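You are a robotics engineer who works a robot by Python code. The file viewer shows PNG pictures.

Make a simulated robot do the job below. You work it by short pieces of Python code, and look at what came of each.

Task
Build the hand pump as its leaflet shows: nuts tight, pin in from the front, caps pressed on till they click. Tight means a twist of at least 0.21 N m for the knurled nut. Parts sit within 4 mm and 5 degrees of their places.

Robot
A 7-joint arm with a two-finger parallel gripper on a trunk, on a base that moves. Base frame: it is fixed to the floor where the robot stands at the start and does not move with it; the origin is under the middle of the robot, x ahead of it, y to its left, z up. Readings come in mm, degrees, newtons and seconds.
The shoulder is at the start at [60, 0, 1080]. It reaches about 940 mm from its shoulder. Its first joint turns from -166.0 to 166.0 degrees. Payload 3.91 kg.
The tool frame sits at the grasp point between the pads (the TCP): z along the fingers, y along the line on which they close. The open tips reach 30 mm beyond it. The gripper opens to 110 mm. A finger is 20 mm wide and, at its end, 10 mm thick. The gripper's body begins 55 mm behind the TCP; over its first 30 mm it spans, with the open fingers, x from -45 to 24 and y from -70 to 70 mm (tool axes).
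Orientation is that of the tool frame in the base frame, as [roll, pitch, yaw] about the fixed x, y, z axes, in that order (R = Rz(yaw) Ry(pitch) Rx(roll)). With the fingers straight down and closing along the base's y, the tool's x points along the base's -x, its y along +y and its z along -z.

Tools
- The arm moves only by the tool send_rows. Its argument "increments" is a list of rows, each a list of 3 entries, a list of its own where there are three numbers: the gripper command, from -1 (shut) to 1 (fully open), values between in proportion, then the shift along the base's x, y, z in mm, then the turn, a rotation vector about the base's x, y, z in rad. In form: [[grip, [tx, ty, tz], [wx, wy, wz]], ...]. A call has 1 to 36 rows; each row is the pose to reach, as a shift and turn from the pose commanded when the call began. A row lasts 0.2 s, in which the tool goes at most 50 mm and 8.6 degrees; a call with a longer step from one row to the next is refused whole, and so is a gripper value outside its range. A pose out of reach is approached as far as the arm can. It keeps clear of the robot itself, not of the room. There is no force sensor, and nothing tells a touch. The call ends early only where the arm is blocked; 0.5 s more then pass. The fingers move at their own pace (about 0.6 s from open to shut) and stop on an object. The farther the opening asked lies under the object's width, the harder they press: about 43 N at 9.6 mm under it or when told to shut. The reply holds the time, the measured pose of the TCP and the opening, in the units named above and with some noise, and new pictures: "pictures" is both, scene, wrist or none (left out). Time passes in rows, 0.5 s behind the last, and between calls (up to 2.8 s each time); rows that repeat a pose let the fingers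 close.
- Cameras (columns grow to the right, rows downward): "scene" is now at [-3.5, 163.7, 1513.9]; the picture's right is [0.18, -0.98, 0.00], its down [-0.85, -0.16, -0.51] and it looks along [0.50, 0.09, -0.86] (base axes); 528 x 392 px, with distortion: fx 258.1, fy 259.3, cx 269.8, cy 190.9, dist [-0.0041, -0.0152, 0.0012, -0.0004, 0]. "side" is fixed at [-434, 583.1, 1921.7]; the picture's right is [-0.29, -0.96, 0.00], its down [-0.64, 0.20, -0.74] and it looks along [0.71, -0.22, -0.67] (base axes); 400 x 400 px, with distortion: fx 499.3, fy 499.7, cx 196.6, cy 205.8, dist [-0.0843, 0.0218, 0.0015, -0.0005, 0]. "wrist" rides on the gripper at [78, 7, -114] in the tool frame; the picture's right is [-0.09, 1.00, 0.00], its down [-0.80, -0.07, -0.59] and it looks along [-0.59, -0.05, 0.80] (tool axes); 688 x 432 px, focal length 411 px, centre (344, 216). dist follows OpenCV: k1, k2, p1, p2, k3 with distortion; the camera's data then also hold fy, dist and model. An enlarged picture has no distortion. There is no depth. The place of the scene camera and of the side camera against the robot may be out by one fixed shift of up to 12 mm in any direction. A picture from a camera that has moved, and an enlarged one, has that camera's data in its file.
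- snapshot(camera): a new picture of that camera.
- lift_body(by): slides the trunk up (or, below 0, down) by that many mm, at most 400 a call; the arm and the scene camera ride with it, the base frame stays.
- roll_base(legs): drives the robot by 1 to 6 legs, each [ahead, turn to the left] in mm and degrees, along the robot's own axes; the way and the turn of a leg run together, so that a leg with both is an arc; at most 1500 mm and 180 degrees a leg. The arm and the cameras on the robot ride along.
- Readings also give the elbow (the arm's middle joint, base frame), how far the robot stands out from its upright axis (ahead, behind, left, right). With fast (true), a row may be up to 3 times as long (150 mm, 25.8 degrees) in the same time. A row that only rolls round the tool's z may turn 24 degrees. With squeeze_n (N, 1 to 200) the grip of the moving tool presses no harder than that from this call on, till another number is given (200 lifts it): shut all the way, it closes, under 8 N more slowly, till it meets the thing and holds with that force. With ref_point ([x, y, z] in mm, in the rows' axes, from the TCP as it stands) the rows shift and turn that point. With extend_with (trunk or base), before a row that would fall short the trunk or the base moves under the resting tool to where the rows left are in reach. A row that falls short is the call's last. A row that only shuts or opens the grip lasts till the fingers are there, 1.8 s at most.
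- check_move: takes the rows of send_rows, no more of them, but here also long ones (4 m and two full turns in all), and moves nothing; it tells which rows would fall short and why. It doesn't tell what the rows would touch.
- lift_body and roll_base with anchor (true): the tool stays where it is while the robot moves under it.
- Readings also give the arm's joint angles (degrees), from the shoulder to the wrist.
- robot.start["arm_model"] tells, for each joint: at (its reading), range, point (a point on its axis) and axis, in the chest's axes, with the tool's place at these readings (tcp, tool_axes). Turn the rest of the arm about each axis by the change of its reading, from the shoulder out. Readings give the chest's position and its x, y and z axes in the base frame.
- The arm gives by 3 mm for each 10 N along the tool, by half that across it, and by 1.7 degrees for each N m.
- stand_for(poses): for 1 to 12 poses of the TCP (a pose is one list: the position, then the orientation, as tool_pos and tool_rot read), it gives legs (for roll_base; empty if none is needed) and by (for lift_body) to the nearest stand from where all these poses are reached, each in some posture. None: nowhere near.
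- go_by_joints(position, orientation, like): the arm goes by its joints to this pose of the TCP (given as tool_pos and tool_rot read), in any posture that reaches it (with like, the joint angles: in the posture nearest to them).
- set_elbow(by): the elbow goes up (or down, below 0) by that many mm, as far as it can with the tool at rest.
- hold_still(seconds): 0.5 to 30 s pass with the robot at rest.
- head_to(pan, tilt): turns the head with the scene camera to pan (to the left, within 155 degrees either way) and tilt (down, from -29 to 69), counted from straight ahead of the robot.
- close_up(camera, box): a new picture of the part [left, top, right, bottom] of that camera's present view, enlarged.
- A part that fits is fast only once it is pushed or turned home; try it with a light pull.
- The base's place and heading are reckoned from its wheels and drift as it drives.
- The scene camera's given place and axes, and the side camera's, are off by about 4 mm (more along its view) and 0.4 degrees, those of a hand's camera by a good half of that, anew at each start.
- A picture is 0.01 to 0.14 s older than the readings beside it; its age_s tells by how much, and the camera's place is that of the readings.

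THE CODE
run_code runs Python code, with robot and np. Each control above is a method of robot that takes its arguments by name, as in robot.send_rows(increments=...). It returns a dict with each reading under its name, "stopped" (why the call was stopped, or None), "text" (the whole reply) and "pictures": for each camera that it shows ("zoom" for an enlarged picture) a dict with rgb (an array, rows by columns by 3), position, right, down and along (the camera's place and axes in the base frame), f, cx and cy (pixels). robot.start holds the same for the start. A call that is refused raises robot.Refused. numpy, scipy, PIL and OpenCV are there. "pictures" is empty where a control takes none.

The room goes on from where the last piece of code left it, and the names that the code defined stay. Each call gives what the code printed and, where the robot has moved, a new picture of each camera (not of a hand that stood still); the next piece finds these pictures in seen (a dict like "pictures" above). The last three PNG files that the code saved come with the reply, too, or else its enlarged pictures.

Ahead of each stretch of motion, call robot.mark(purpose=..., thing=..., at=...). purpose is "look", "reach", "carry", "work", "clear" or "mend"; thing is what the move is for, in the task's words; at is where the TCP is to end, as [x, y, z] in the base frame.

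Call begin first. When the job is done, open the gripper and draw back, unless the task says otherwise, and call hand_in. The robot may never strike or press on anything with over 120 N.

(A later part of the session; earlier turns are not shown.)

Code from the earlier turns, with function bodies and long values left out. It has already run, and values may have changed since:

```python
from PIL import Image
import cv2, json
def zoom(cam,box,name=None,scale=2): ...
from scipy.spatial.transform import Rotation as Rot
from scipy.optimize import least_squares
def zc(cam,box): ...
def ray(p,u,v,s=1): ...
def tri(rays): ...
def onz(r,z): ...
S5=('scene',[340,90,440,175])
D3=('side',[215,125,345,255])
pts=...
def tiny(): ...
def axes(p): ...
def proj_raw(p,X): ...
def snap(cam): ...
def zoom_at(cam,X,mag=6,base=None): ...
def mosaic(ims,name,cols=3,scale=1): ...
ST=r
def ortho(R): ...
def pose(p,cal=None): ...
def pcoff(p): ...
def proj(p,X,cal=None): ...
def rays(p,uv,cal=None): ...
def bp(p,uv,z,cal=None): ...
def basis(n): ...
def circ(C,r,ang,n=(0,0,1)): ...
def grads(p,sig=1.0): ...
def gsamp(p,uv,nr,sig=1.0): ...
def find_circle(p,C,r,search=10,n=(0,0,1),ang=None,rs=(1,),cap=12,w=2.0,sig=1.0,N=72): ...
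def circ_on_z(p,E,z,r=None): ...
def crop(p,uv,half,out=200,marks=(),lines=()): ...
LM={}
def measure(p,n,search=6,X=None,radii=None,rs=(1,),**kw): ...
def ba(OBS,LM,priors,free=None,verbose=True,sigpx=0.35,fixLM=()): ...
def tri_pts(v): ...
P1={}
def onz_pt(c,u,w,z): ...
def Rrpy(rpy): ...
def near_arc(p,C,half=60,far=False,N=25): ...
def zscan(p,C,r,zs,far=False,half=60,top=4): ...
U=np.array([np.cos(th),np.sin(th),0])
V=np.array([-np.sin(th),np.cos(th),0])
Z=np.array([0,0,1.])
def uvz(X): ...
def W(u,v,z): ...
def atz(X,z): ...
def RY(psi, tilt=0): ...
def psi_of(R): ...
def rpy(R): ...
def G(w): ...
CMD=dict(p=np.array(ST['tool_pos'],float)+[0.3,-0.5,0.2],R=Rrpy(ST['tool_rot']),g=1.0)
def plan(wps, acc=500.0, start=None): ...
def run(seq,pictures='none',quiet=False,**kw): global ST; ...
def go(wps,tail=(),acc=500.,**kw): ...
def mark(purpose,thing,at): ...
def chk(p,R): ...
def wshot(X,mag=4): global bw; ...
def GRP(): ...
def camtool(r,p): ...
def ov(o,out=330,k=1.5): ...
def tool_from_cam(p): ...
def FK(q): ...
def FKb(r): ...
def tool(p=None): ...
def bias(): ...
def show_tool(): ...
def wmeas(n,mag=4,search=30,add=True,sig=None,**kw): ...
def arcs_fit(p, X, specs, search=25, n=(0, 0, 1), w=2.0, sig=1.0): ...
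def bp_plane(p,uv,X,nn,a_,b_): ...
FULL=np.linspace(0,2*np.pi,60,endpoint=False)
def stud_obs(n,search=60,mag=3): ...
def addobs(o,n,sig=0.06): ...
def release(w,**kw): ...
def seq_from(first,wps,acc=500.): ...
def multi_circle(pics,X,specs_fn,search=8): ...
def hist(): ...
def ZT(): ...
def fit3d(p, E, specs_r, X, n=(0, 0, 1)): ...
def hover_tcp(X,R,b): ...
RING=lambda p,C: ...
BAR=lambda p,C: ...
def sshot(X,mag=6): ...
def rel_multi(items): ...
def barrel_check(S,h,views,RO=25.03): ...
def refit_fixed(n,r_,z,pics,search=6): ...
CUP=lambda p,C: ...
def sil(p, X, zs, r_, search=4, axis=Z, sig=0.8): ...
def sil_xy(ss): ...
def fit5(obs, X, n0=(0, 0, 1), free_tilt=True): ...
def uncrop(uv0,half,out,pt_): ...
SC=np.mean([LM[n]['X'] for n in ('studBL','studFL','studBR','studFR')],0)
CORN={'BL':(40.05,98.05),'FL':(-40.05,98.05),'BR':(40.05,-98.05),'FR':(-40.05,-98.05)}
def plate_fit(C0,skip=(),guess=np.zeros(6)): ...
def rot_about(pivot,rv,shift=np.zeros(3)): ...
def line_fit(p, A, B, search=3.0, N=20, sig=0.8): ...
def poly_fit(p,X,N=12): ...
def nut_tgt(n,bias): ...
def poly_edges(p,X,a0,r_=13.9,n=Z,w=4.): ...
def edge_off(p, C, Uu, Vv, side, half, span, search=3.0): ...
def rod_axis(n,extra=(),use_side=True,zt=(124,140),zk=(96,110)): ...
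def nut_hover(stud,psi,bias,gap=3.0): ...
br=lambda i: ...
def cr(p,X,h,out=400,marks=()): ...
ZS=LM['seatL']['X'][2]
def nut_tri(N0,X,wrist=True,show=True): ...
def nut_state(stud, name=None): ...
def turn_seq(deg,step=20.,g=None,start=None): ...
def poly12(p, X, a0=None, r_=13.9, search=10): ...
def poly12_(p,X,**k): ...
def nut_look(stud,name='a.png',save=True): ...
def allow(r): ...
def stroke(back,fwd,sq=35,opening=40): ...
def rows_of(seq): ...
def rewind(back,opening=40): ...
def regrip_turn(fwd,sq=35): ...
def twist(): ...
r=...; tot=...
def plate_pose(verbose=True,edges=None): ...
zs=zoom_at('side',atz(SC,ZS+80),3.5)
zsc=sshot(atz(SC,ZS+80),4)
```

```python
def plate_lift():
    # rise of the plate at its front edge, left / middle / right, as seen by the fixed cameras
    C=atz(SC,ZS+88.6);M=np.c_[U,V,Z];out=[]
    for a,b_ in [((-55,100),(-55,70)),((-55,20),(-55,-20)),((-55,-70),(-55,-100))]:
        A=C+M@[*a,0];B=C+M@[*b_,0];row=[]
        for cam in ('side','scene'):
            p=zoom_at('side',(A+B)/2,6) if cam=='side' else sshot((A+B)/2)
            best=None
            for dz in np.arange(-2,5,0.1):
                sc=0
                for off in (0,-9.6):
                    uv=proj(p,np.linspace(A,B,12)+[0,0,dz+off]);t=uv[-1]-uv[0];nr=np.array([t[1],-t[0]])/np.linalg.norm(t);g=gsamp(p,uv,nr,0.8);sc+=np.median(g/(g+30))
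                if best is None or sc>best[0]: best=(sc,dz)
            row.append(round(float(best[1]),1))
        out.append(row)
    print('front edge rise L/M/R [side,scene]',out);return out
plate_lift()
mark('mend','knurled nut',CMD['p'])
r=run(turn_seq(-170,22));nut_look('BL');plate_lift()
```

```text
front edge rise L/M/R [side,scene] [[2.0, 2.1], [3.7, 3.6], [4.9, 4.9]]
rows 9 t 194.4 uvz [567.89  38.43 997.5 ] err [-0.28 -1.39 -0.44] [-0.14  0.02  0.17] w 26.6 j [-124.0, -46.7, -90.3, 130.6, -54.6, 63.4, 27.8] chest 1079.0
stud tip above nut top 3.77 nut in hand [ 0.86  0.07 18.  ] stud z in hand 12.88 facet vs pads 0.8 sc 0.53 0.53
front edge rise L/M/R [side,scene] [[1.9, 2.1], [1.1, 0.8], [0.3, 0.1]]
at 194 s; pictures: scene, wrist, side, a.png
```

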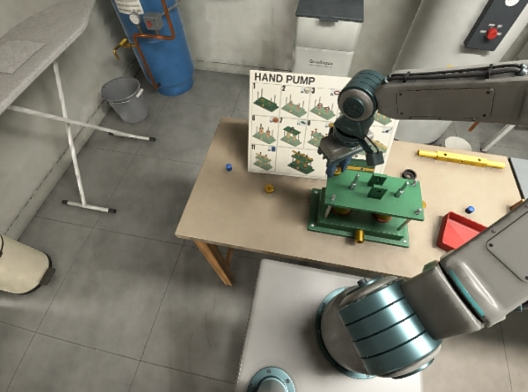

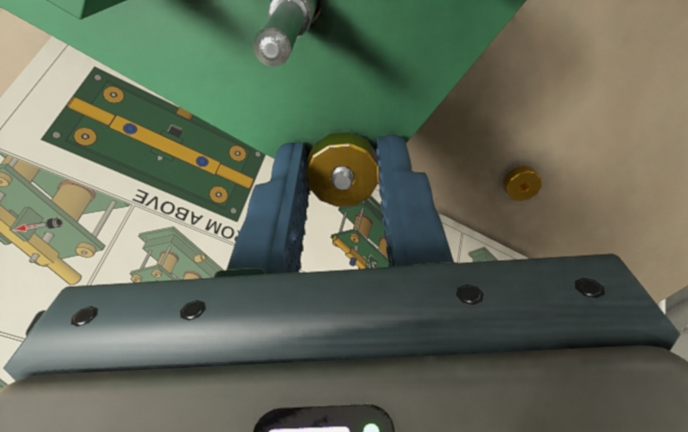

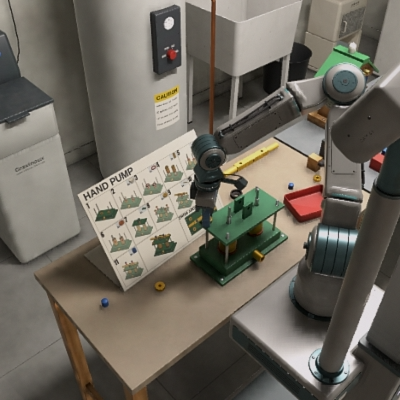

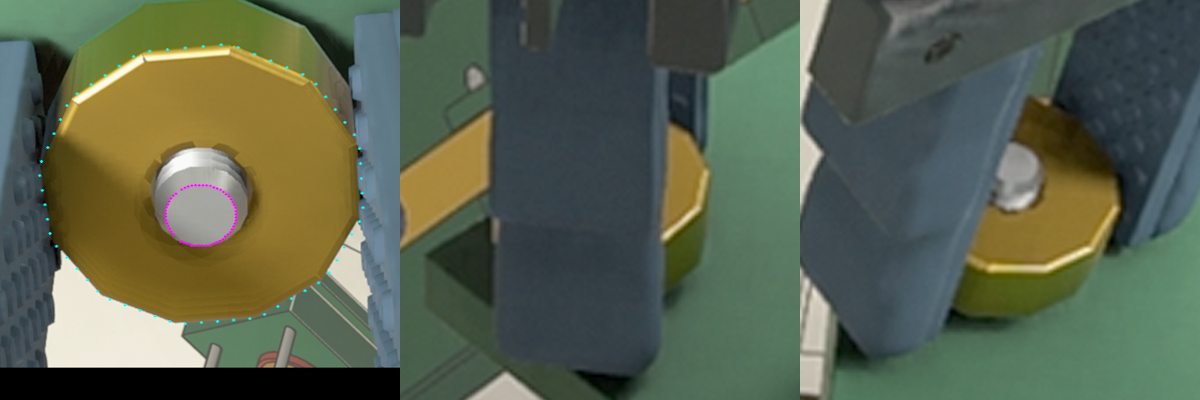

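```python
def plate_full(guess=np.zeros(6),name='a.png',cams=('side','scene')):
    C=atz(SC,ZS+88.6);M=np.c_[U,V,Z]
    segs=[((-55,v0,z),(-55,v1,z)) for v0,v1 in ((108,70),(25,-25),(-70,-108)) for z in (0,-9.6)]
    segs+=[((-50,114.85,z),(-5,114.85,z)) for z in (0,)]+[((55,-20,0),(55,-50,0)),((55,50,0),(55,20,0)),((-50,-114.85,0),(20,-114.85,0))]
    segs+=[((-20.2,14,47.3),(-20.2,-14,47.3)),((12.8,14,47.3),(12.8,-14,47.3)),((-20.2,15.7,44),(-20.2,15.7,4)),((-20.2,-15.7,44),(-20.2,-15.7,4)),((20.2,15.7,44),(20.2,15.7,10))]
    tiles={c:[(zoom_at('side',C+V*v+Z*10,6) if c=='side' else sshot(C+V*v+Z*10)) for v in (85,0,-85)] for c in cams}
    def T(x,q): return C+(x[:3]+Rot.from_rotvec(np.radians(x[3:])).apply(q))@M.T
    x=np.array(guess,float)
    for se in (4.,2.5,1.5):
        ob=[]
        for a,b_ in segs:
            vm=(a[1]+b_[1])/2
            for c in cams:
                p=tiles[c][0 if vm>45 else 2 if vm<-45 else 1];A,B=T(x,np.array([a,b_],float))
                E=line_fit(p,A,B,se,10);uv=proj(p,np.array([A,B]));t=uv[1]-uv[0];nr=np.array([t[1],-t[0]])/np.linalg.norm(t)
                d=(E-uv[0])@nr;gq=np.median(gsamp(p,E,nr,0.8))
                if gq>6 and np.std(d-np.linspace(d[0],d[-1],10))<0.4: ob.append((p,E,np.array([a,b_],float)))
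        def f(x):
            out=[]
            for p,E,q in ob:
                uv=proj(p,T(x,q));t=uv[1]-uv[0];out.append(((E-uv[0])@np.array([t[1],-t[0]])/np.linalg.norm(t))[::3])
            return np.concatenate(out+[x[:2]/1.5*0.3])
        s=least_squares(f,x,loss='cauchy',f_scale=0.4);x=s.x
    print('plate shift',x[:3],'rot',x[3:],'n',len(ob),'med px %.2f'%np.median(np.abs(s.fun)),'rise at studs',{n:round(float(T(x,np.array([a,b_,0.]))[2]-C[2]),1) for n,(a,b_) in CORN.items()})
    if name:
        ims=[]
        for c in cams:
            for p in tiles[c]:
                im=p['rgb'].copy()
                for q,E,_ in ob:
                    if q is p:
                        for e in E: cv2.circle(im,(int(round(e[0])),int(round(e[1]))),1,(255,0,255),-1)
                ims.append(im)
        mosaic(ims,name,3)
    return x
xp=plate_full(np.array([0,0,0.5,0.3,0.7,0]))
```

```text
plate shift [-0.11  0.5   0.66] rot [-0.11  0.56 -0.47] n 27 med px 0.22 rise at studs {'BL': 0.1, 'FL': 0.9, 'BR': 0.5, 'FR': 1.2}
at 194 s; pictures: a.png
```

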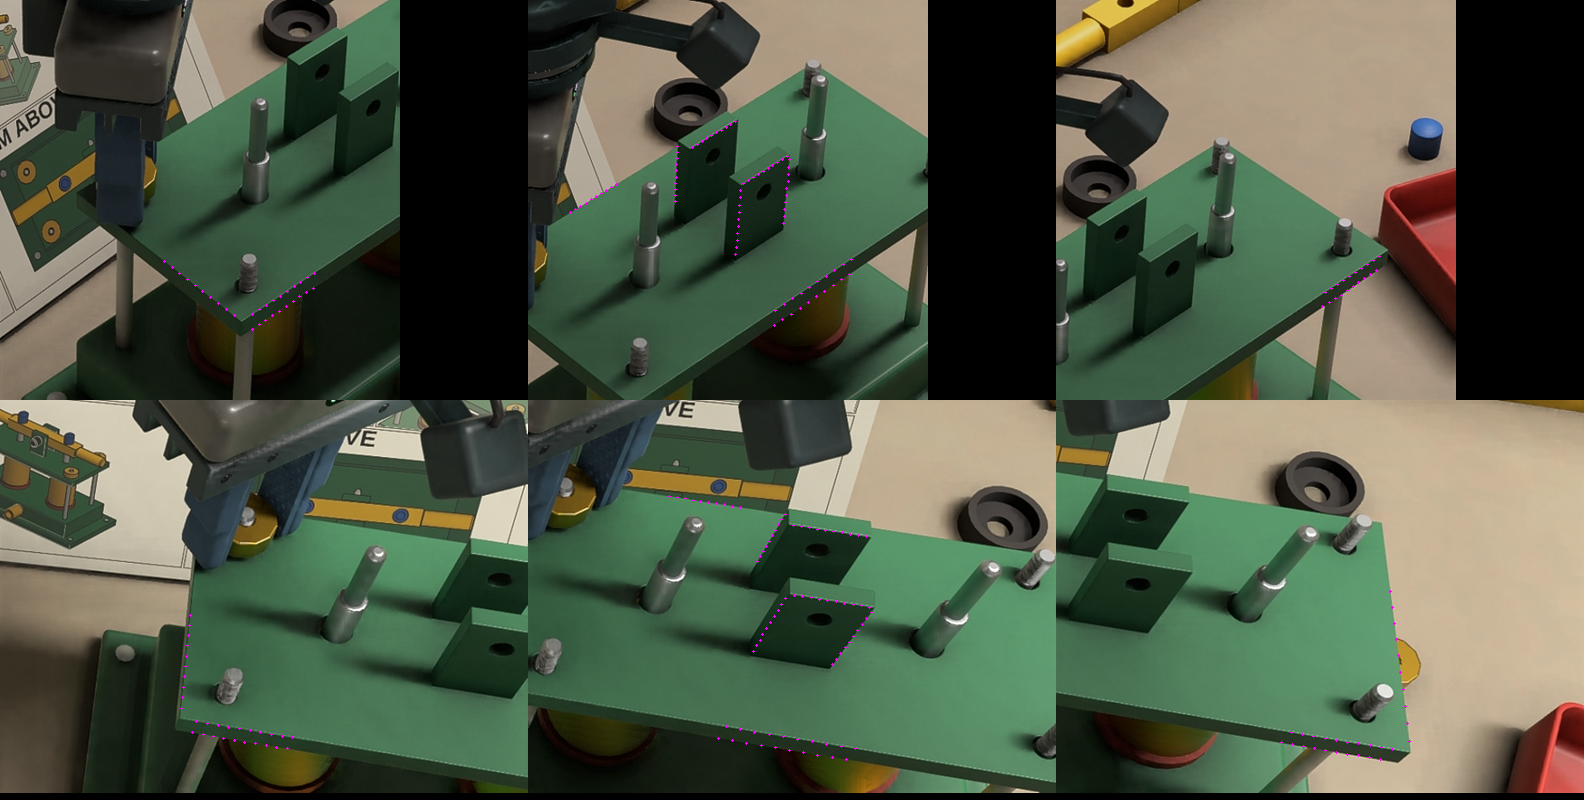

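```python
mark('mend','knurled nut',CMD['p'])
run(turn_seq(-35,18));xp=plate_full(xp*[1,1,0.5,0.5,0.5,1],None)
NUTANG={'BL':psi_of(CMD['R'])};print(NUTANG)
X=LM['nut3']['X'];Rg=RY(284);tgt=nut_tgt('nut3',W(0.3,1.5,0.0))
wps=[dict(p=atz(CMD['p'],1085),r=25),dict(p=W(590,-215,1085),R=Rg,g=G(46),r=40),dict(p=tgt+W(0,-8,110),r=30),dict(p=tgt+[0,0,25],r=5),dict(p=tgt,v=70)]
t=robot.check_move(increments=rows_of(plan(wps)))['text'];print(t)
mark('clear','knurled nut',atz(CMD['p'],1080))
run(release(42),quiet=True)
mark('reach','knurled nut',tgt)
r=go(wps,tail=[-1],squeeze_n=30)
pt,Rt=show_tool();print(uvz(r['elbow']))
def held_nut(X):
    pt,Rt=tool();z=wshot(X,5)
    oV=arcs_fit(z,X,[(4.37,0,FULL)],40,w=3,sig=1.5);h=poly12_(z,oV['C'],search=6)
    print('hole',Rt.T@(oV['C']-pt),'outline',Rt.T@(h['C']-pt),'vs map',uvz(oV['C']-X),'facet %.1f'%((h['a']-psi_of(Rt)+15)%30-15))
    mosaic([cr(z,oV['C'],17,400,[(oV['E'],(255,0,255)),(h['E'],(0,255,255))])],'a.png')
    return Rt.T@((oV['C']+h['C'])/2-pt)
HELD=held_nut(X)
xp=plate_full(xp,None)
```

```text
rows 2 t 195.1 uvz [567.89  38.43 997.7 ] err [-0.28 -1.39 -0.24] [-0.25 -0.13 -0.13] w 26.6 j [-124.3, -53.9, -86.4, 130.7, -59.5, 70.0, -2.2] chest 1079.1
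plate shift [-0.42  0.58  0.85] rot [-0.05  0.11 -0.4 ] n 27 med px 0.27 rise at studs {'BL': 0.7, 'FL': 0.9, 'BR': 0.9, 'FR': 1.0}
{'BL': np.float64(252.99999999999994)}
every row is in reach
rows 17 t 200.8 uvz [ 598.98 -243.69  850.8 ] err [-0.22 -0.77 -1.95] [ 0.02 -0.1  -0.03] w 25.0 j [-98.8, -69.0, -109.0, 119.9, -79.8, 63.7, -71.1] chest 1080.2
tool [ 598.96 -244.05  851.26] cmd-tool [0.24 1.13 1.5 ] rot err [-0.01 -0.01 -0.11]
[ 311.97 -387.13 1202.6 ]
hole [ 0.95 -0.04 18.6 ] outline [ 0.95 -0.04 18.6 ] vs map [ 0.33 -0.55  0.  ] facet -4.9
plate shift [-0.27  0.39  0.35] rot [-0.09  0.04 -0.43] n 28 med px 0.21 rise at studs {'BL': 0.2, 'FL': 0.2, 'BR': 0.5, 'FR': 0.5}
at 201 s; pictures: scene, wrist, side, a.png
```

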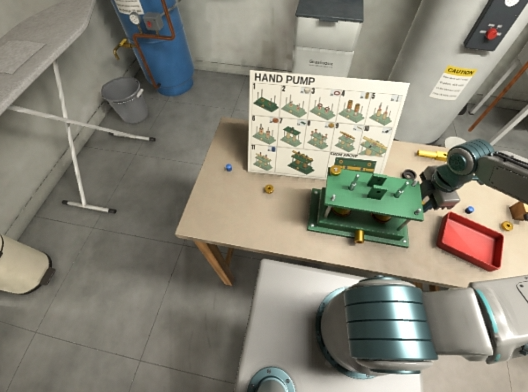

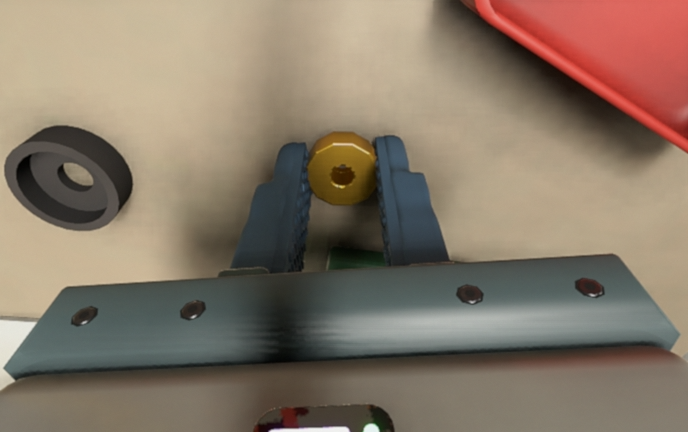

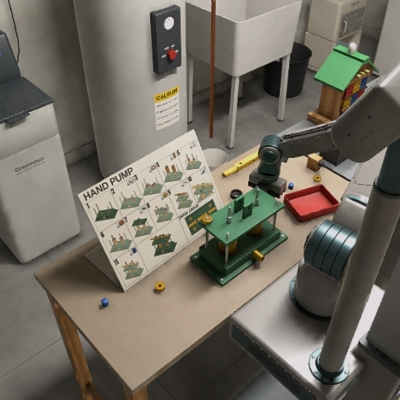

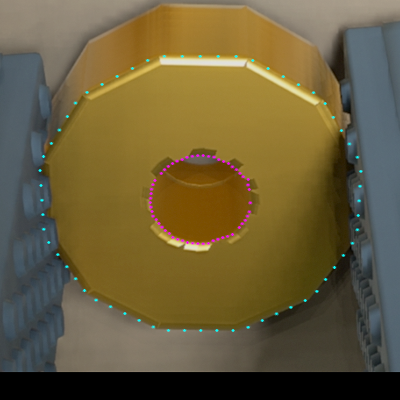

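```python
HELD=np.array([0.55,-0.1,19.3])
tgt,Rp=nut_hover('FR',340,W(0.5,1.2,0.0))
wps=[dict(p=atz(CMD['p'],1000)+W(0,-8,0),r=40),dict(p=tgt+W(20,-30,60),R=RY(330),r=30),dict(p=tgt+[0,0,30],R=Rp,r=15),dict(p=tgt+[0,0,10],r=3),dict(p=tgt,v=25)]
sq=plan(wps);print(robot.check_move(increments=rows_of(sq+turn_seq(330,22,start=dict(g=-1,p=tgt,R=Rp))))['text'])
mark('carry','knurled nut',tgt-[0,0,18])
r=go(wps)
pt,Rt=show_tool();print(uvz(r['elbow']),allow(r))
X=LM['studFR']['X']
xn,rs=nut_tri(pt+Rt@HELD,X);print('fixed only',uvz(tri(rs[:2])[0]-X),'in hand',Rt.T@(xn-pt))
```

```text
every row is in reach
rows 15 t 204.1 uvz [ 486.63 -156.8  1017.  ] err [-0.62 -0.63 -1.34] [ 0.07  0.19 -0.03] w 25.0 j [-82.0, -63.9, -72.1, 139.4, -59.8, 81.1, -116.8] chest 1079.7
tool [ 486.47 -156.59 1018.02] cmd-tool [0.77 0.43 0.32] rot err [0.01 0.03 0.01]
[ 209.26 -374.39 1259.  ] ["joints allow a turn about the tool's z of: [350.0, -60.0]"]
  side [-0.12 -0.16 16.38] sc 0.75 fr 1.00
  scene [ 0.11 -0.26 16.38] sc 0.78 fr 1.00
  wrist [-0.31  0.81 16.38] sc 0.34 fr 0.98
nut top - stud top [-0.27  0.36 16.94] [0.21 0.27 0.39]
fixed only [ 0.07 -0.31 16.26] in hand [ 0.7   0.28 18.74]
at 204 s; pictures: scene, wrist, side, a.png
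```

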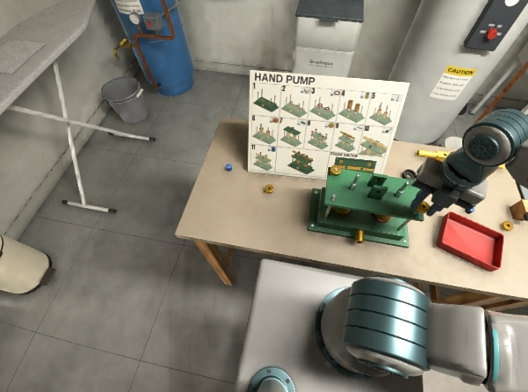

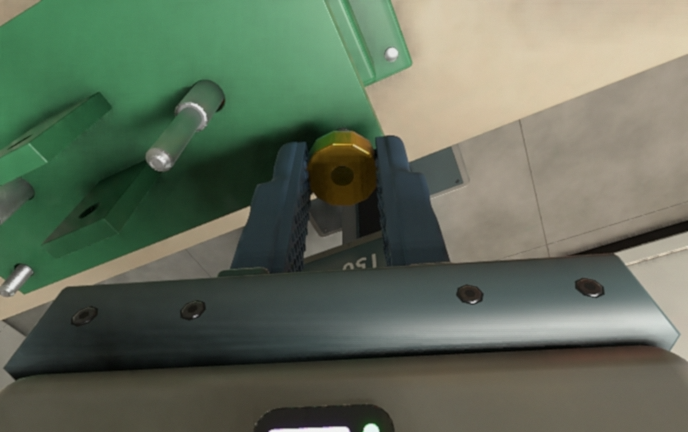

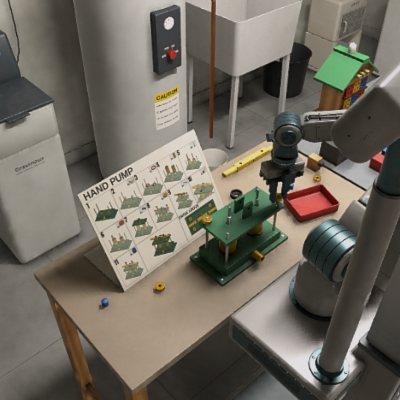

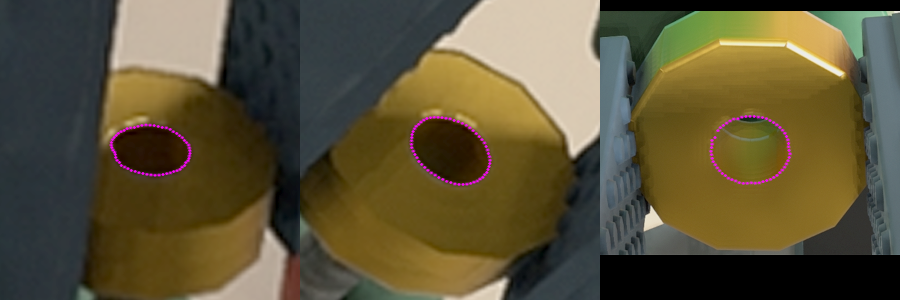

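```python
def zerr(): return (tool()[0][2]-CMD['p'][2]+ST['tool_pos'][2]-CMD['p'][2])/2
def nut_on(xn,X,press=1.8):
    d=X-xn;p0=CMD['p'].copy();p1=p0+[d[0]*0.7,d[1]*0.7,d[2]+13.7-5.5];p2=atz(p1,p0[2]+d[2]+0.3-press)
    mark('carry','knurled nut',p2)
    go([dict(p=p1,v=12)]);e=zerr();print('z lag %.2f'%e)
    x2,_=nut_tri(tool()[0]+tool()[1]@HELD,X,show=False)
    if e>2.2 or x2[2]-X[2]>11: print('CAUGHT');return False
    go([dict(p=p2,v=18)]);print('z lag %.2f'%zerr());return True
if nut_on(xn*0.5+tri(rs[:2])[0]*0.5,X):
    nut_look('FR',save=False)
    mark('work','knurled nut',CMD['p'])
    r=run(turn_seq(330,22),squeeze_n=35);print(uvz(r['elbow']),allow(r),'twist %.2f'%twist())
    nut_look('FR')
```

```text
rows 4 t 205.3 uvz [ 487.08 -156.78 1008.5 ] err [-0.24 -0.6  -1.44] [ 0.03  0.09 -0.03] w 25.0 j [-82.3, -64.2, -73.5, 140.0, -61.1, 80.2, -116.4] chest 1079.7
z lag -1.33
  side [ 0.44 -1.05  7.08] sc 0.74 fr 1.00
  scene [ 0.37 -0.71  7.08] sc 0.77 fr 1.00
  wrist [-0.05 -0.46  7.08] sc 0.41 fr 1.00
nut top - stud top [ 0.14 -0.56  7.49] [0.08 0.07 0.02]
rows 3 t 206.2 uvz [ 486.76 -155.76 1000.4 ] err [-0.55  0.42  0.16] [ 0.03  0.09 -0.13] w 25.0 j [-82.6, -64.4, -74.9, 140.6, -62.4, 79.3, -115.9] chest 1079.8
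z lag 0.80
stud tip above nut top -0.16 nut in hand [ 0.55 -0.1  19.3 ] stud z in hand 17.60 facet vs pads -5.5 sc 0.64 0.44
rows 16 t 209.8 uvz [ 486.23 -156.95  999.7 ] err [-1.08 -0.77 -0.54] [-0.12  0.08 -0.33] w 24.9 j [-91.0, -3.7, -114.2, 140.7, -5.9, 37.9, 151.8] chest 1079.1
[ 259.41  -72.87 1458.1 ] ["joints allow a turn about the tool's z of: [20.0, -360.0]"] twist -0.31
stud tip above nut top 1.37 nut in hand [ 0.72 -0.08 19.3 ] stud z in hand 16.36 facet vs pads -5.2 sc 0.61 0.40
at 210 s; pictures: scene, wrist, side, a.png
```

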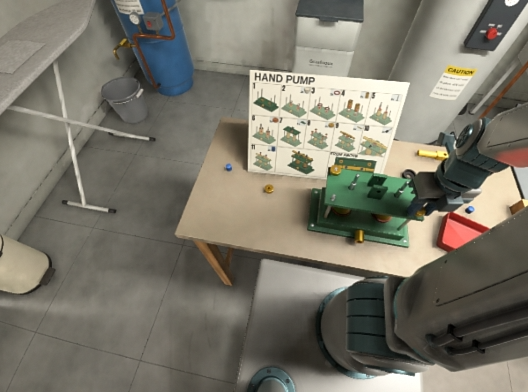

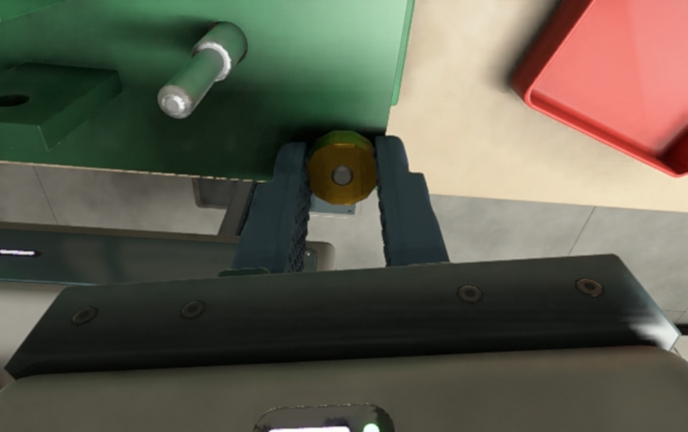

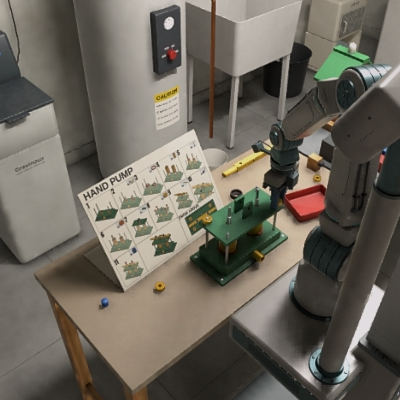

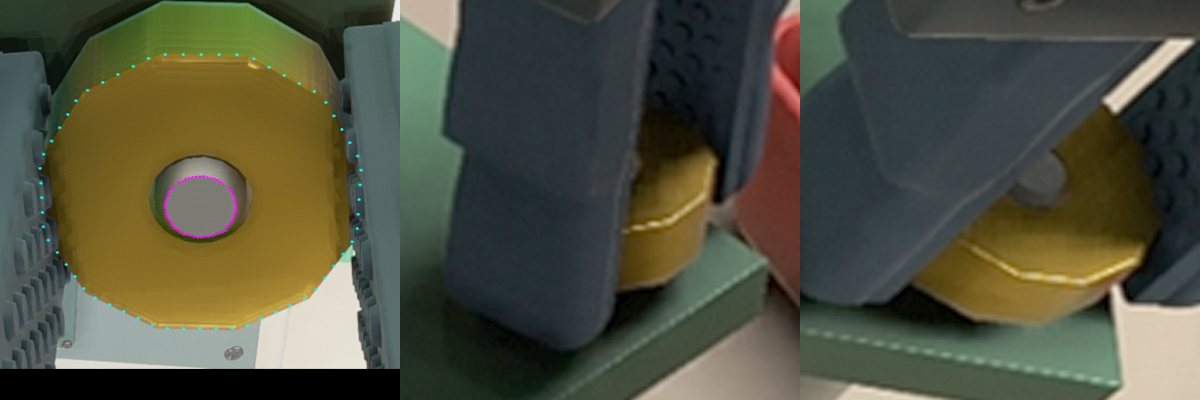

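```python
def rewind(back,opening=40,dz=0.):
    s1=release(opening)
    if dz: s1.append((s1[0][0],CMD['p']+[0,0,dz],CMD['R'].copy()))
    st=dict(g=s1[-1][0],p=s1[-1][1],R=s1[-1][2])
    return run(s1+turn_seq(-back,23.5,start=st),quiet=True)
mark('work','knurled nut',CMD['p']-[0,0,2.2])
rewind(325,dz=-2.2);HELD=np.array([0.2,-0.1,17.8])
r=regrip_turn(330);nut_look('FR',save=False)
rewind(330);HELD=np.array([0.2,-0.1,18.8])
r=regrip_turn(330);nut_look('FR');print('twist %.2f'%twist())
xp=plate_full(xp,None)
```

```text
rows 17 t 218.7 uvz [ 485.44 -156.27  996.8 ] err [-1.87 -0.09 -1.24] [-0.2  -0.02 -0.23] w 25.1 j [-92.2, -4.1, -115.4, 141.0, -6.4, 37.2, 157.2] chest 1080.2
stud tip above nut top 2.21 nut in hand [ 0.39 -0.23 17.8 ] stud z in hand 13.48 facet vs pads 5.7 sc 0.51 0.41
rows 17 t 227.6 uvz [ 488.6  -155.81  996.1 ] err [ 1.29  0.37 -1.94] [-0.07 -0.41 -0.54] w 25.1 j [-94.0, -4.3, -117.2, 141.1, -6.1, 36.7, 157.2] chest 1080.7
stud tip above nut top 3.40 nut in hand [-1.56 -0.1  18.79] stud z in hand 10.15 facet vs pads -7.6 sc 0.46 0.41
twist -0.49
plate shift [-0.17  0.42  0.15] rot [ 0.06  0.15 -0.37] n 23 med px 0.17 rise at studs {'BL': 0.2, 'FL': 0.4, 'BR': -0.1, 'FR': 0.1}
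at 228 s; pictures: scene, wrist, side, a.png
```

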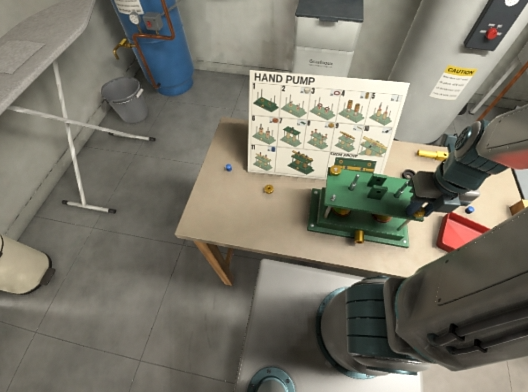

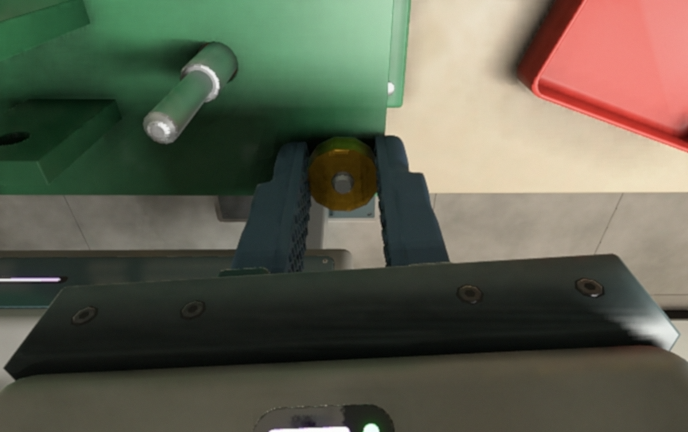

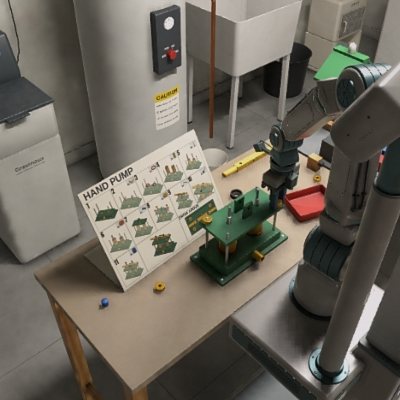

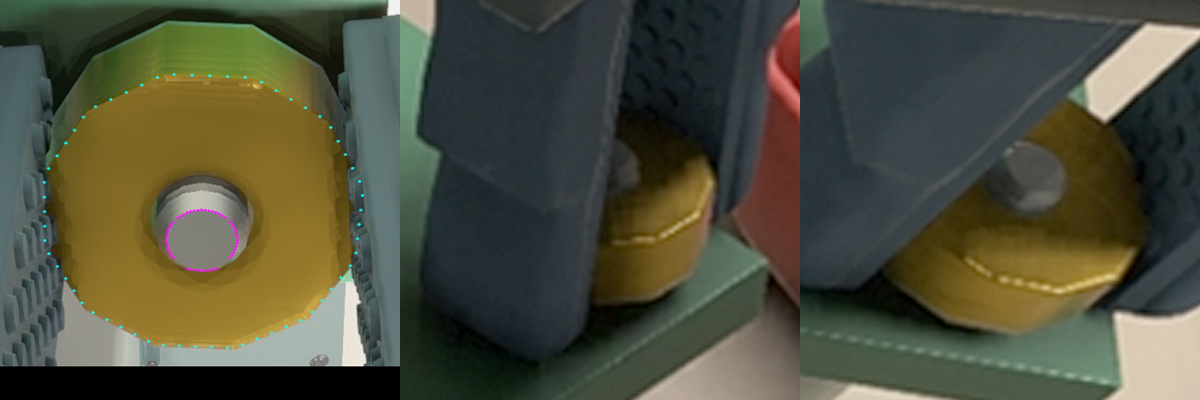

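```python
mark('work','knurled nut',CMD['p'])
r=rewind(322.5);show_tool();HELD=np.array([0.0,-0.1,19.0])
nut_look('FR');print(uvz(CMD['p']-LM['studFR']['X']))
```

```text
tool [ 487.56 -156.96  996.63] cmd-tool [-0.24  0.78  1.42] rot err [0.12 0.23 0.28]
stud tip above nut top 3.44 nut in hand [-0.01  0.05 19.  ] stud z in hand 12.78 facet vs pads -0.8 sc 0.37 0.60
[ 0.02  1.27 15.7 ]
at 231 s; pictures: scene, wrist, side, a.png
```

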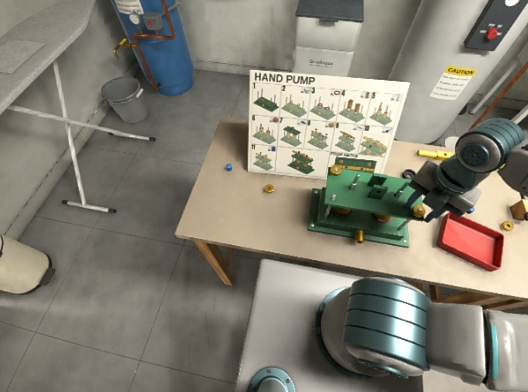

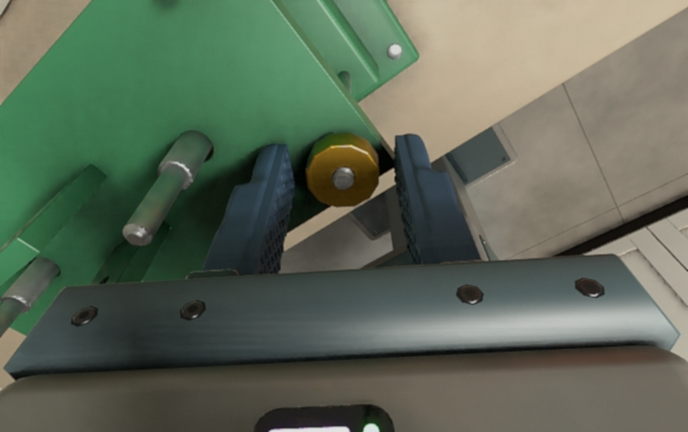

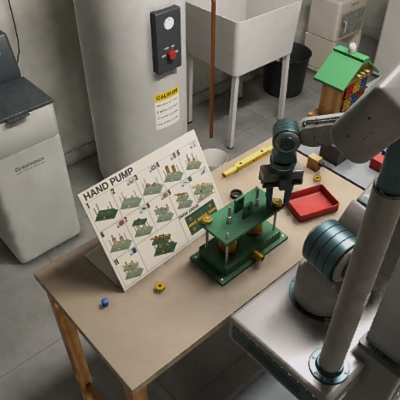

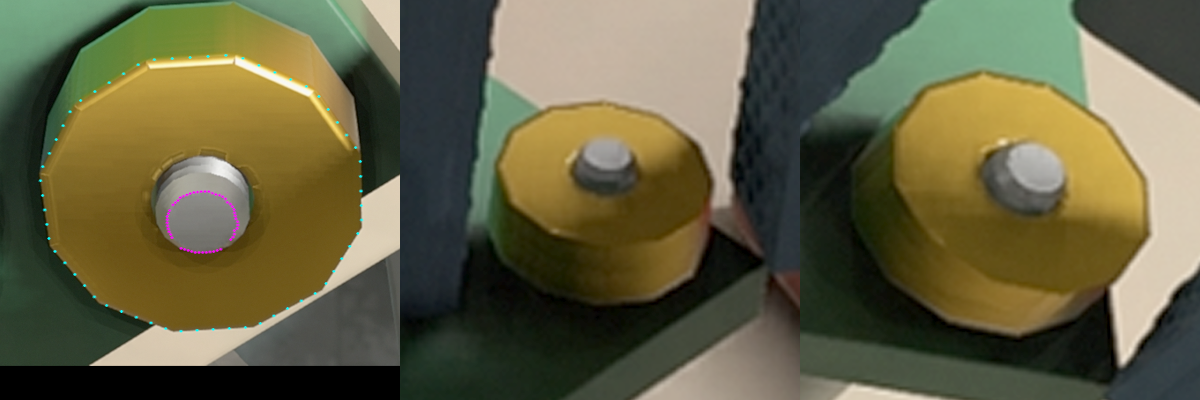

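```python
def nut_ang():
    pt,Rt=tool();N0=pt+Rt@HELD;p=wshot(N0,5);h=poly12_(p,N0,search=36)
    best=max(((poly12_(p,h['C'],a0=a,search=2)['score'],a) for a in h['a']+np.arange(-1.5,1.6,0.5)))
    return (best[1]-psi_of(Rt)+15)%30-15,best[1]%30,Rt.T@(h['C']-pt)
mark('work','knurled nut',CMD['p'])
r=regrip_turn(100,sq=42);tot=100;prev=None
while True:
    rel,ab,c=nut_ang();tw=twist();print('turned',tot,'twist %.2f facet %.1f abs %.1f'%(tw,rel,ab),c,'w',ST['gripper_width'])
    if tw>0.5 or (prev is not None and abs(rel-prev)>4) or tot>=320: break
    prev=rel;r=run(turn_seq(22,22.5),quiet=True);tot+=22
nut_look('FR');xp=plate_full(xp,None)
```

```text
rows 7 t 233.7 uvz [ 488.54 -155.46  997.2 ] err [ 1.23  0.72 -0.84] [ 0.01 -0.14  0.77] w 25.3 j [-76.7, -37.9, -84.2, 140.9, -48.3, 54.9, -21.5] chest 1080.1
turned 100 twist 0.80 facet 9.2 abs 27.5 [ 0.17 -0.08 19.  ] w 25.3
stud tip above nut top 3.43 nut in hand [ 0.17 -0.08 19.  ] stud z in hand 13.09 facet vs pads 10.2 sc 0.51 0.48
plate shift [-0.03  0.42 -0.09] rot [ 0.14 -0.08 -0.3 ] n 24 med px 0.21 rise at studs {'BL': 0.2, 'FL': 0.1, 'BR': -0.3, 'FR': -0.4}
at 234 s; pictures: scene, wrist, side, a.png
```

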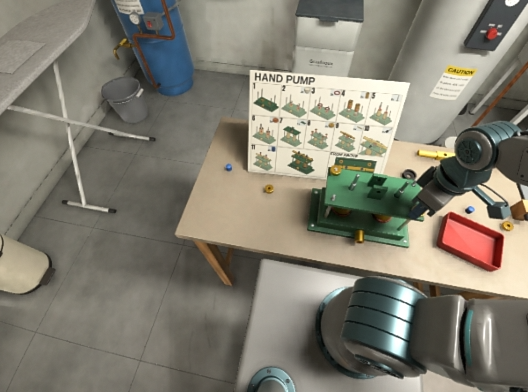

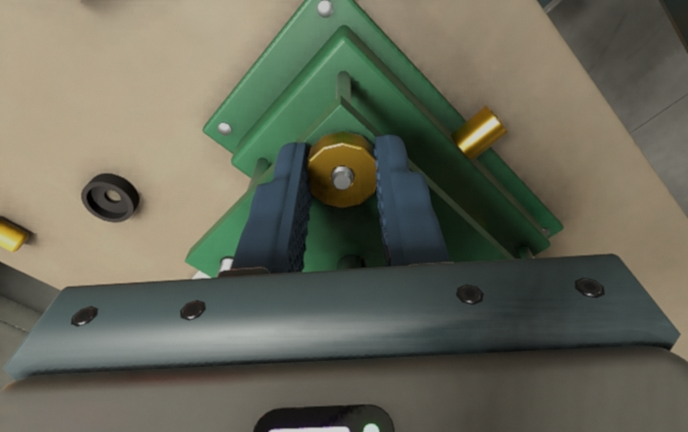

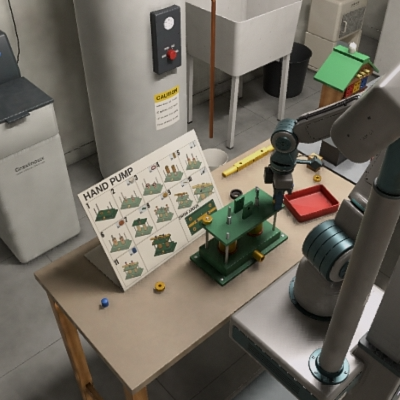

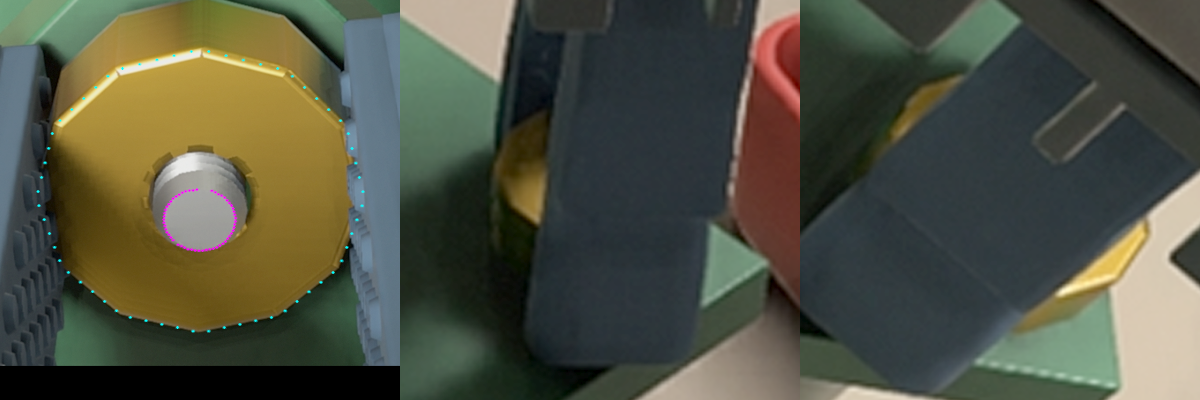

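```python
for k in range(2):
    r=run(turn_seq(11,22.5),quiet=True)
    rel,ab,c=nut_ang();tw=twist();print('twist %.2f facet %.1f abs %.1f'%(tw,rel,ab),c,'w',ST['gripper_width'])
nut_look('FR')
```

```text
twist 1.26 facet 12.8 abs 20.5 [ 0.18 -0.08 19.  ] w 25.1
twist 0.59 facet -6.6 abs 19.5 [-0.54  0.   19.  ] w 26.9
stud tip above nut top 3.55 nut in hand [-0.54  0.   19.  ] stud z in hand 11.82 facet vs pads -6.6 sc 0.45 0.47
at 235 s; pictures: scene, wrist, side, a.png
```

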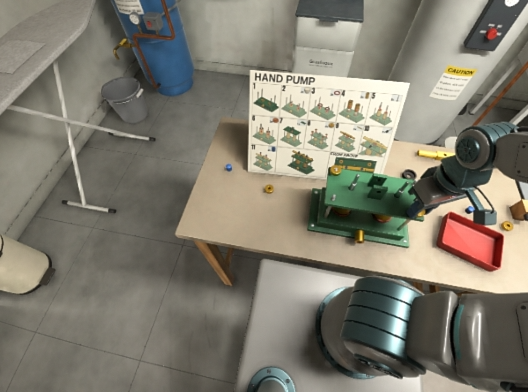

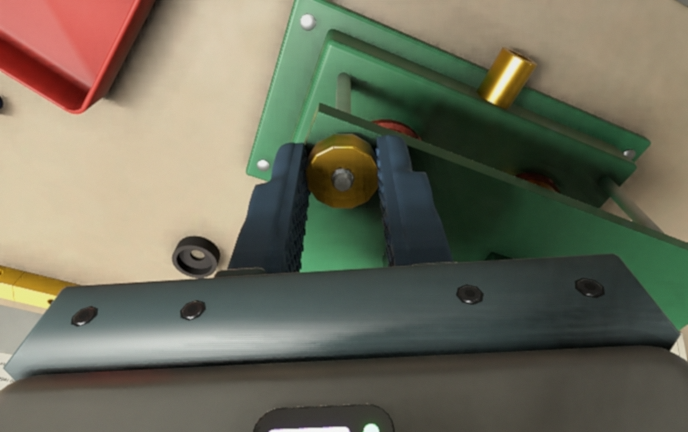

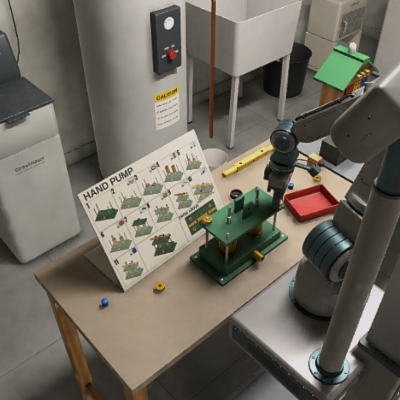

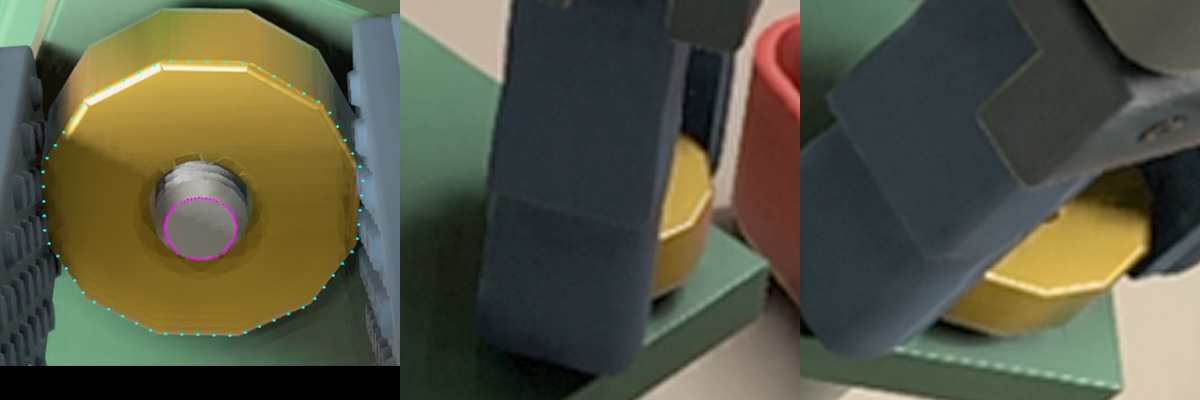

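```python
for nm,v in {'trayBL':[(S5,322,443),(D3,427,429)],'trayBR':[(S5,716,468),(D3,650,368)],'trayFR':[(S5,772,697),(D3,762,484)],'trayFL':[(S5,345,672),(D3,523,557)],
 'blkTFL':[(S5,801,261),(D3,625,230)],'blkTFR':[(S5,868,248),(D3,659,207)],'blkTBL':[(S5,742,187),(D3,571,194)],'blkTBR':[(S5,807,177),(D3,605,174)],'darkTFL':[(S5,961,86),(D3,655,92)]}.items():
    x,e=tri_pts(v);print(nm,uvz(x),np.round(e,1));P1[nm]=x
for k in ('cap1','cap2','pin'): P1[k],e=tri_pts(pts[k]);print(k,uvz(P1[k]))
tiny()
```

```text
trayBL [ 573.95 -312.08  857.41] [0. 0.]
trayBR [ 538.27 -460.27  840.73] [1.2 1.2]
trayFR [ 434.98 -420.02  847.17] [0.5 0.5]
trayFL [ 479.92 -279.27  850.39] [0.5 0.5]
blkTFL [ 613.02 -529.3   858.87] [1.3 1.3]
blkTFR [ 605.73 -548.47  868.75] [0.5 0.5]
blkTBL [ 642.41 -513.21  874.83] [0.2 0.2]
blkTBR [ 635.48 -533.38  882.1 ] [0.4 0.4]
darkTFL [ 666.49 -619.    882.92] [0.6 0.6]
cap1 [625.26 355.61 836.24]
cap2 [ 611.02 -390.52  832.88]
pin [ 594.52 -536.45  852.5 ]
at 235 s; pictures: t.png
```

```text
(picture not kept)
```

```python
X=LM['nut4']['X'];Rg=RY(162);tgt=nut_tgt('nut4',W(0.0,1.4,0.2))
wps=[dict(p=atz(CMD['p'],1050),r=25),dict(p=atz(tgt,1000),R=Rg,g=G(44),r=60),dict(p=tgt+[0,0,35],r=5),dict(p=tgt,v=70)]
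t=robot.check_move(increments=rows_of(plan(wps)))['text'];print(t)
mark('clear','knurled nut',atz(CMD['p'],1050))
run(release(42),quiet=True)
mark('reach','knurled nut',tgt)
r=go(wps,tail=[-1],squeeze_n=30)
pt,Rt=show_tool();print(uvz(r['elbow']))
HELD=held_nut(X)
PINW2=wshot(P1['pin']+U*12,3);Image.fromarray(br(PINW2['rgb'])).save('b.png')
xp=plate_full(xp,None)
```

```text
every row is in reach
rows 17 t 240.3 uvz [ 574.56 -488.24  851.7 ] err [-0.18 -0.76 -1.25] [ 0.13  0.06 -0.03] w 25.3 j [-95.5, -64.1, -127.3, 88.4, -57.6, 58.0, 3.5] chest 1079.2
tool [ 573.84 -489.01  853.09] cmd-tool [ 0.9   1.53 -0.14] rot err [ 0.08  0.2  -0.12]
[ 288.21 -381.24 1223.8 ]
hole [-0.62 -0.2  20.43] outline [-0.52 -0.26 20.43] vs map [-0.44 -0.48  0.  ] facet 6.1
plate shift [-0.32  0.39  0.32] rot [-0.08 -0.09 -0.43] n 29 med px 0.23 rise at studs {'BL': 0.2, 'FL': 0.1, 'BR': 0.5, 'FR': 0.4}
at 240 s; pictures: scene, wrist, side, a.png, b.png
```

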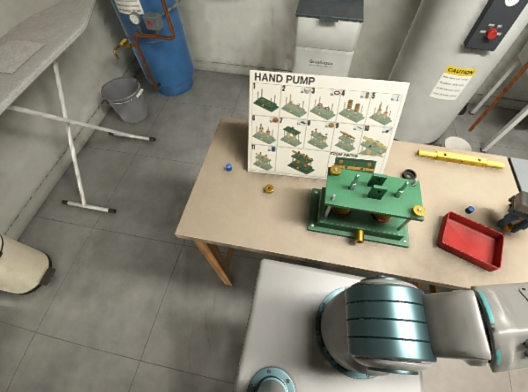

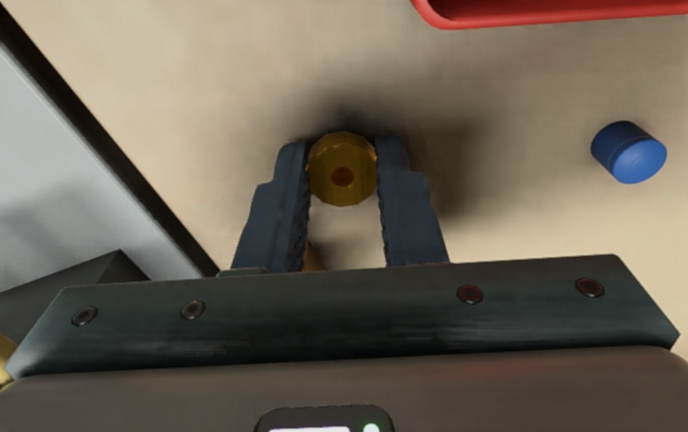

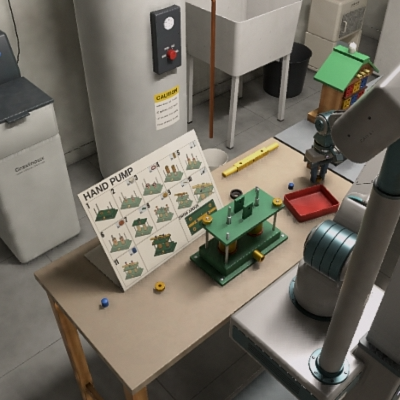

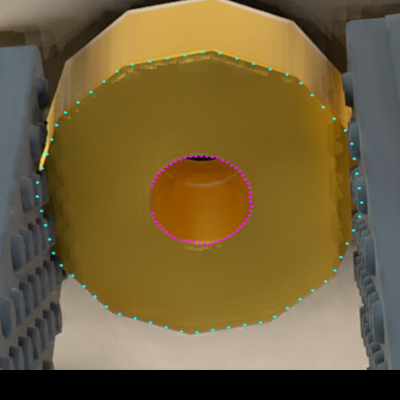

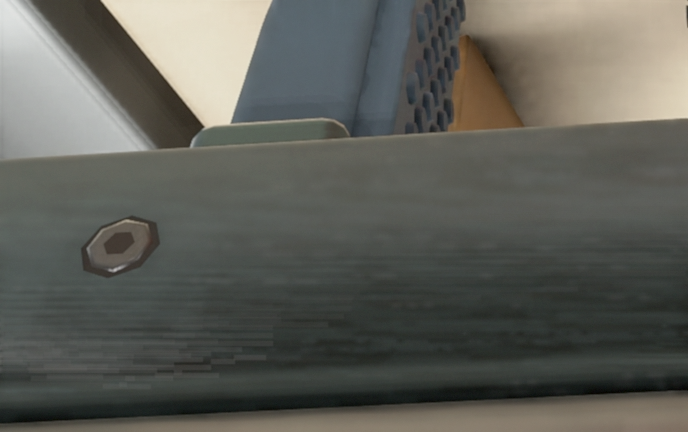

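```python
tgt,Rp=nut_hover('BR',345,W(0.5,1.0,0.2))
wps=[dict(p=atz(CMD['p'],960),R=RY(175),r=50),dict(p=W(570,-330,1050),R=RY(260),r=50),dict(p=tgt+W(0,-15,50),R=RY(335),r=25),dict(p=tgt+[0,0,22],R=Rp,r=10),dict(p=tgt+[0,0,10],r=3),dict(p=tgt,v=25)]
sq=plan(wps);print(len(sq),robot.check_move(increments=rows_of(sq))['text'])
mark('carry','knurled nut',tgt-[0,0,18])
r=go(wps)
pt,Rt=show_tool();print(uvz(r['elbow']),allow(r))
X=LM['studBR']['X']
xn,rs=nut_tri(pt+Rt@HELD,X);print('fixed only',uvz(tri(rs[:2])[0]-X),'in hand',Rt.T@(xn-pt))
```

```text
28 every row is in reach
rows 28 t 246.4 uvz [ 569.01 -156.96 1019.3 ] err [ 0.6  -0.03 -0.37] [ 0.1  -0.03  0.17] w 25.3 j [-94.6, -62.6, -79.9, 126.7, -62.1, 81.3, -123.3] chest 1078.9
tool [ 568.24 -156.87 1019.23] cmd-tool [ 0.16 -0.06  0.44] rot err [-0.03 -0.02 -0.06]
[ 284.7  -363.58 1259.2 ] ["joints allow a turn about the tool's z of: [340.0, -50.0]"]
  side [ 2.31 -1.81 16.46] sc 0.70 fr 1.00
  scene [ 2.56 -1.19 16.46] sc 0.77 fr 1.00
  wrist [ 0.57  0.98 16.46] sc 0.24 fr 0.73
nut top - stud top [ 1.17  0.13 18.25] [0.35 0.29 0.62]
fixed only [ 0.97 -0.11 18.32] in hand [ 0.46  0.45 18.64]
at 246 s; pictures: scene, wrist, side, a.png
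```

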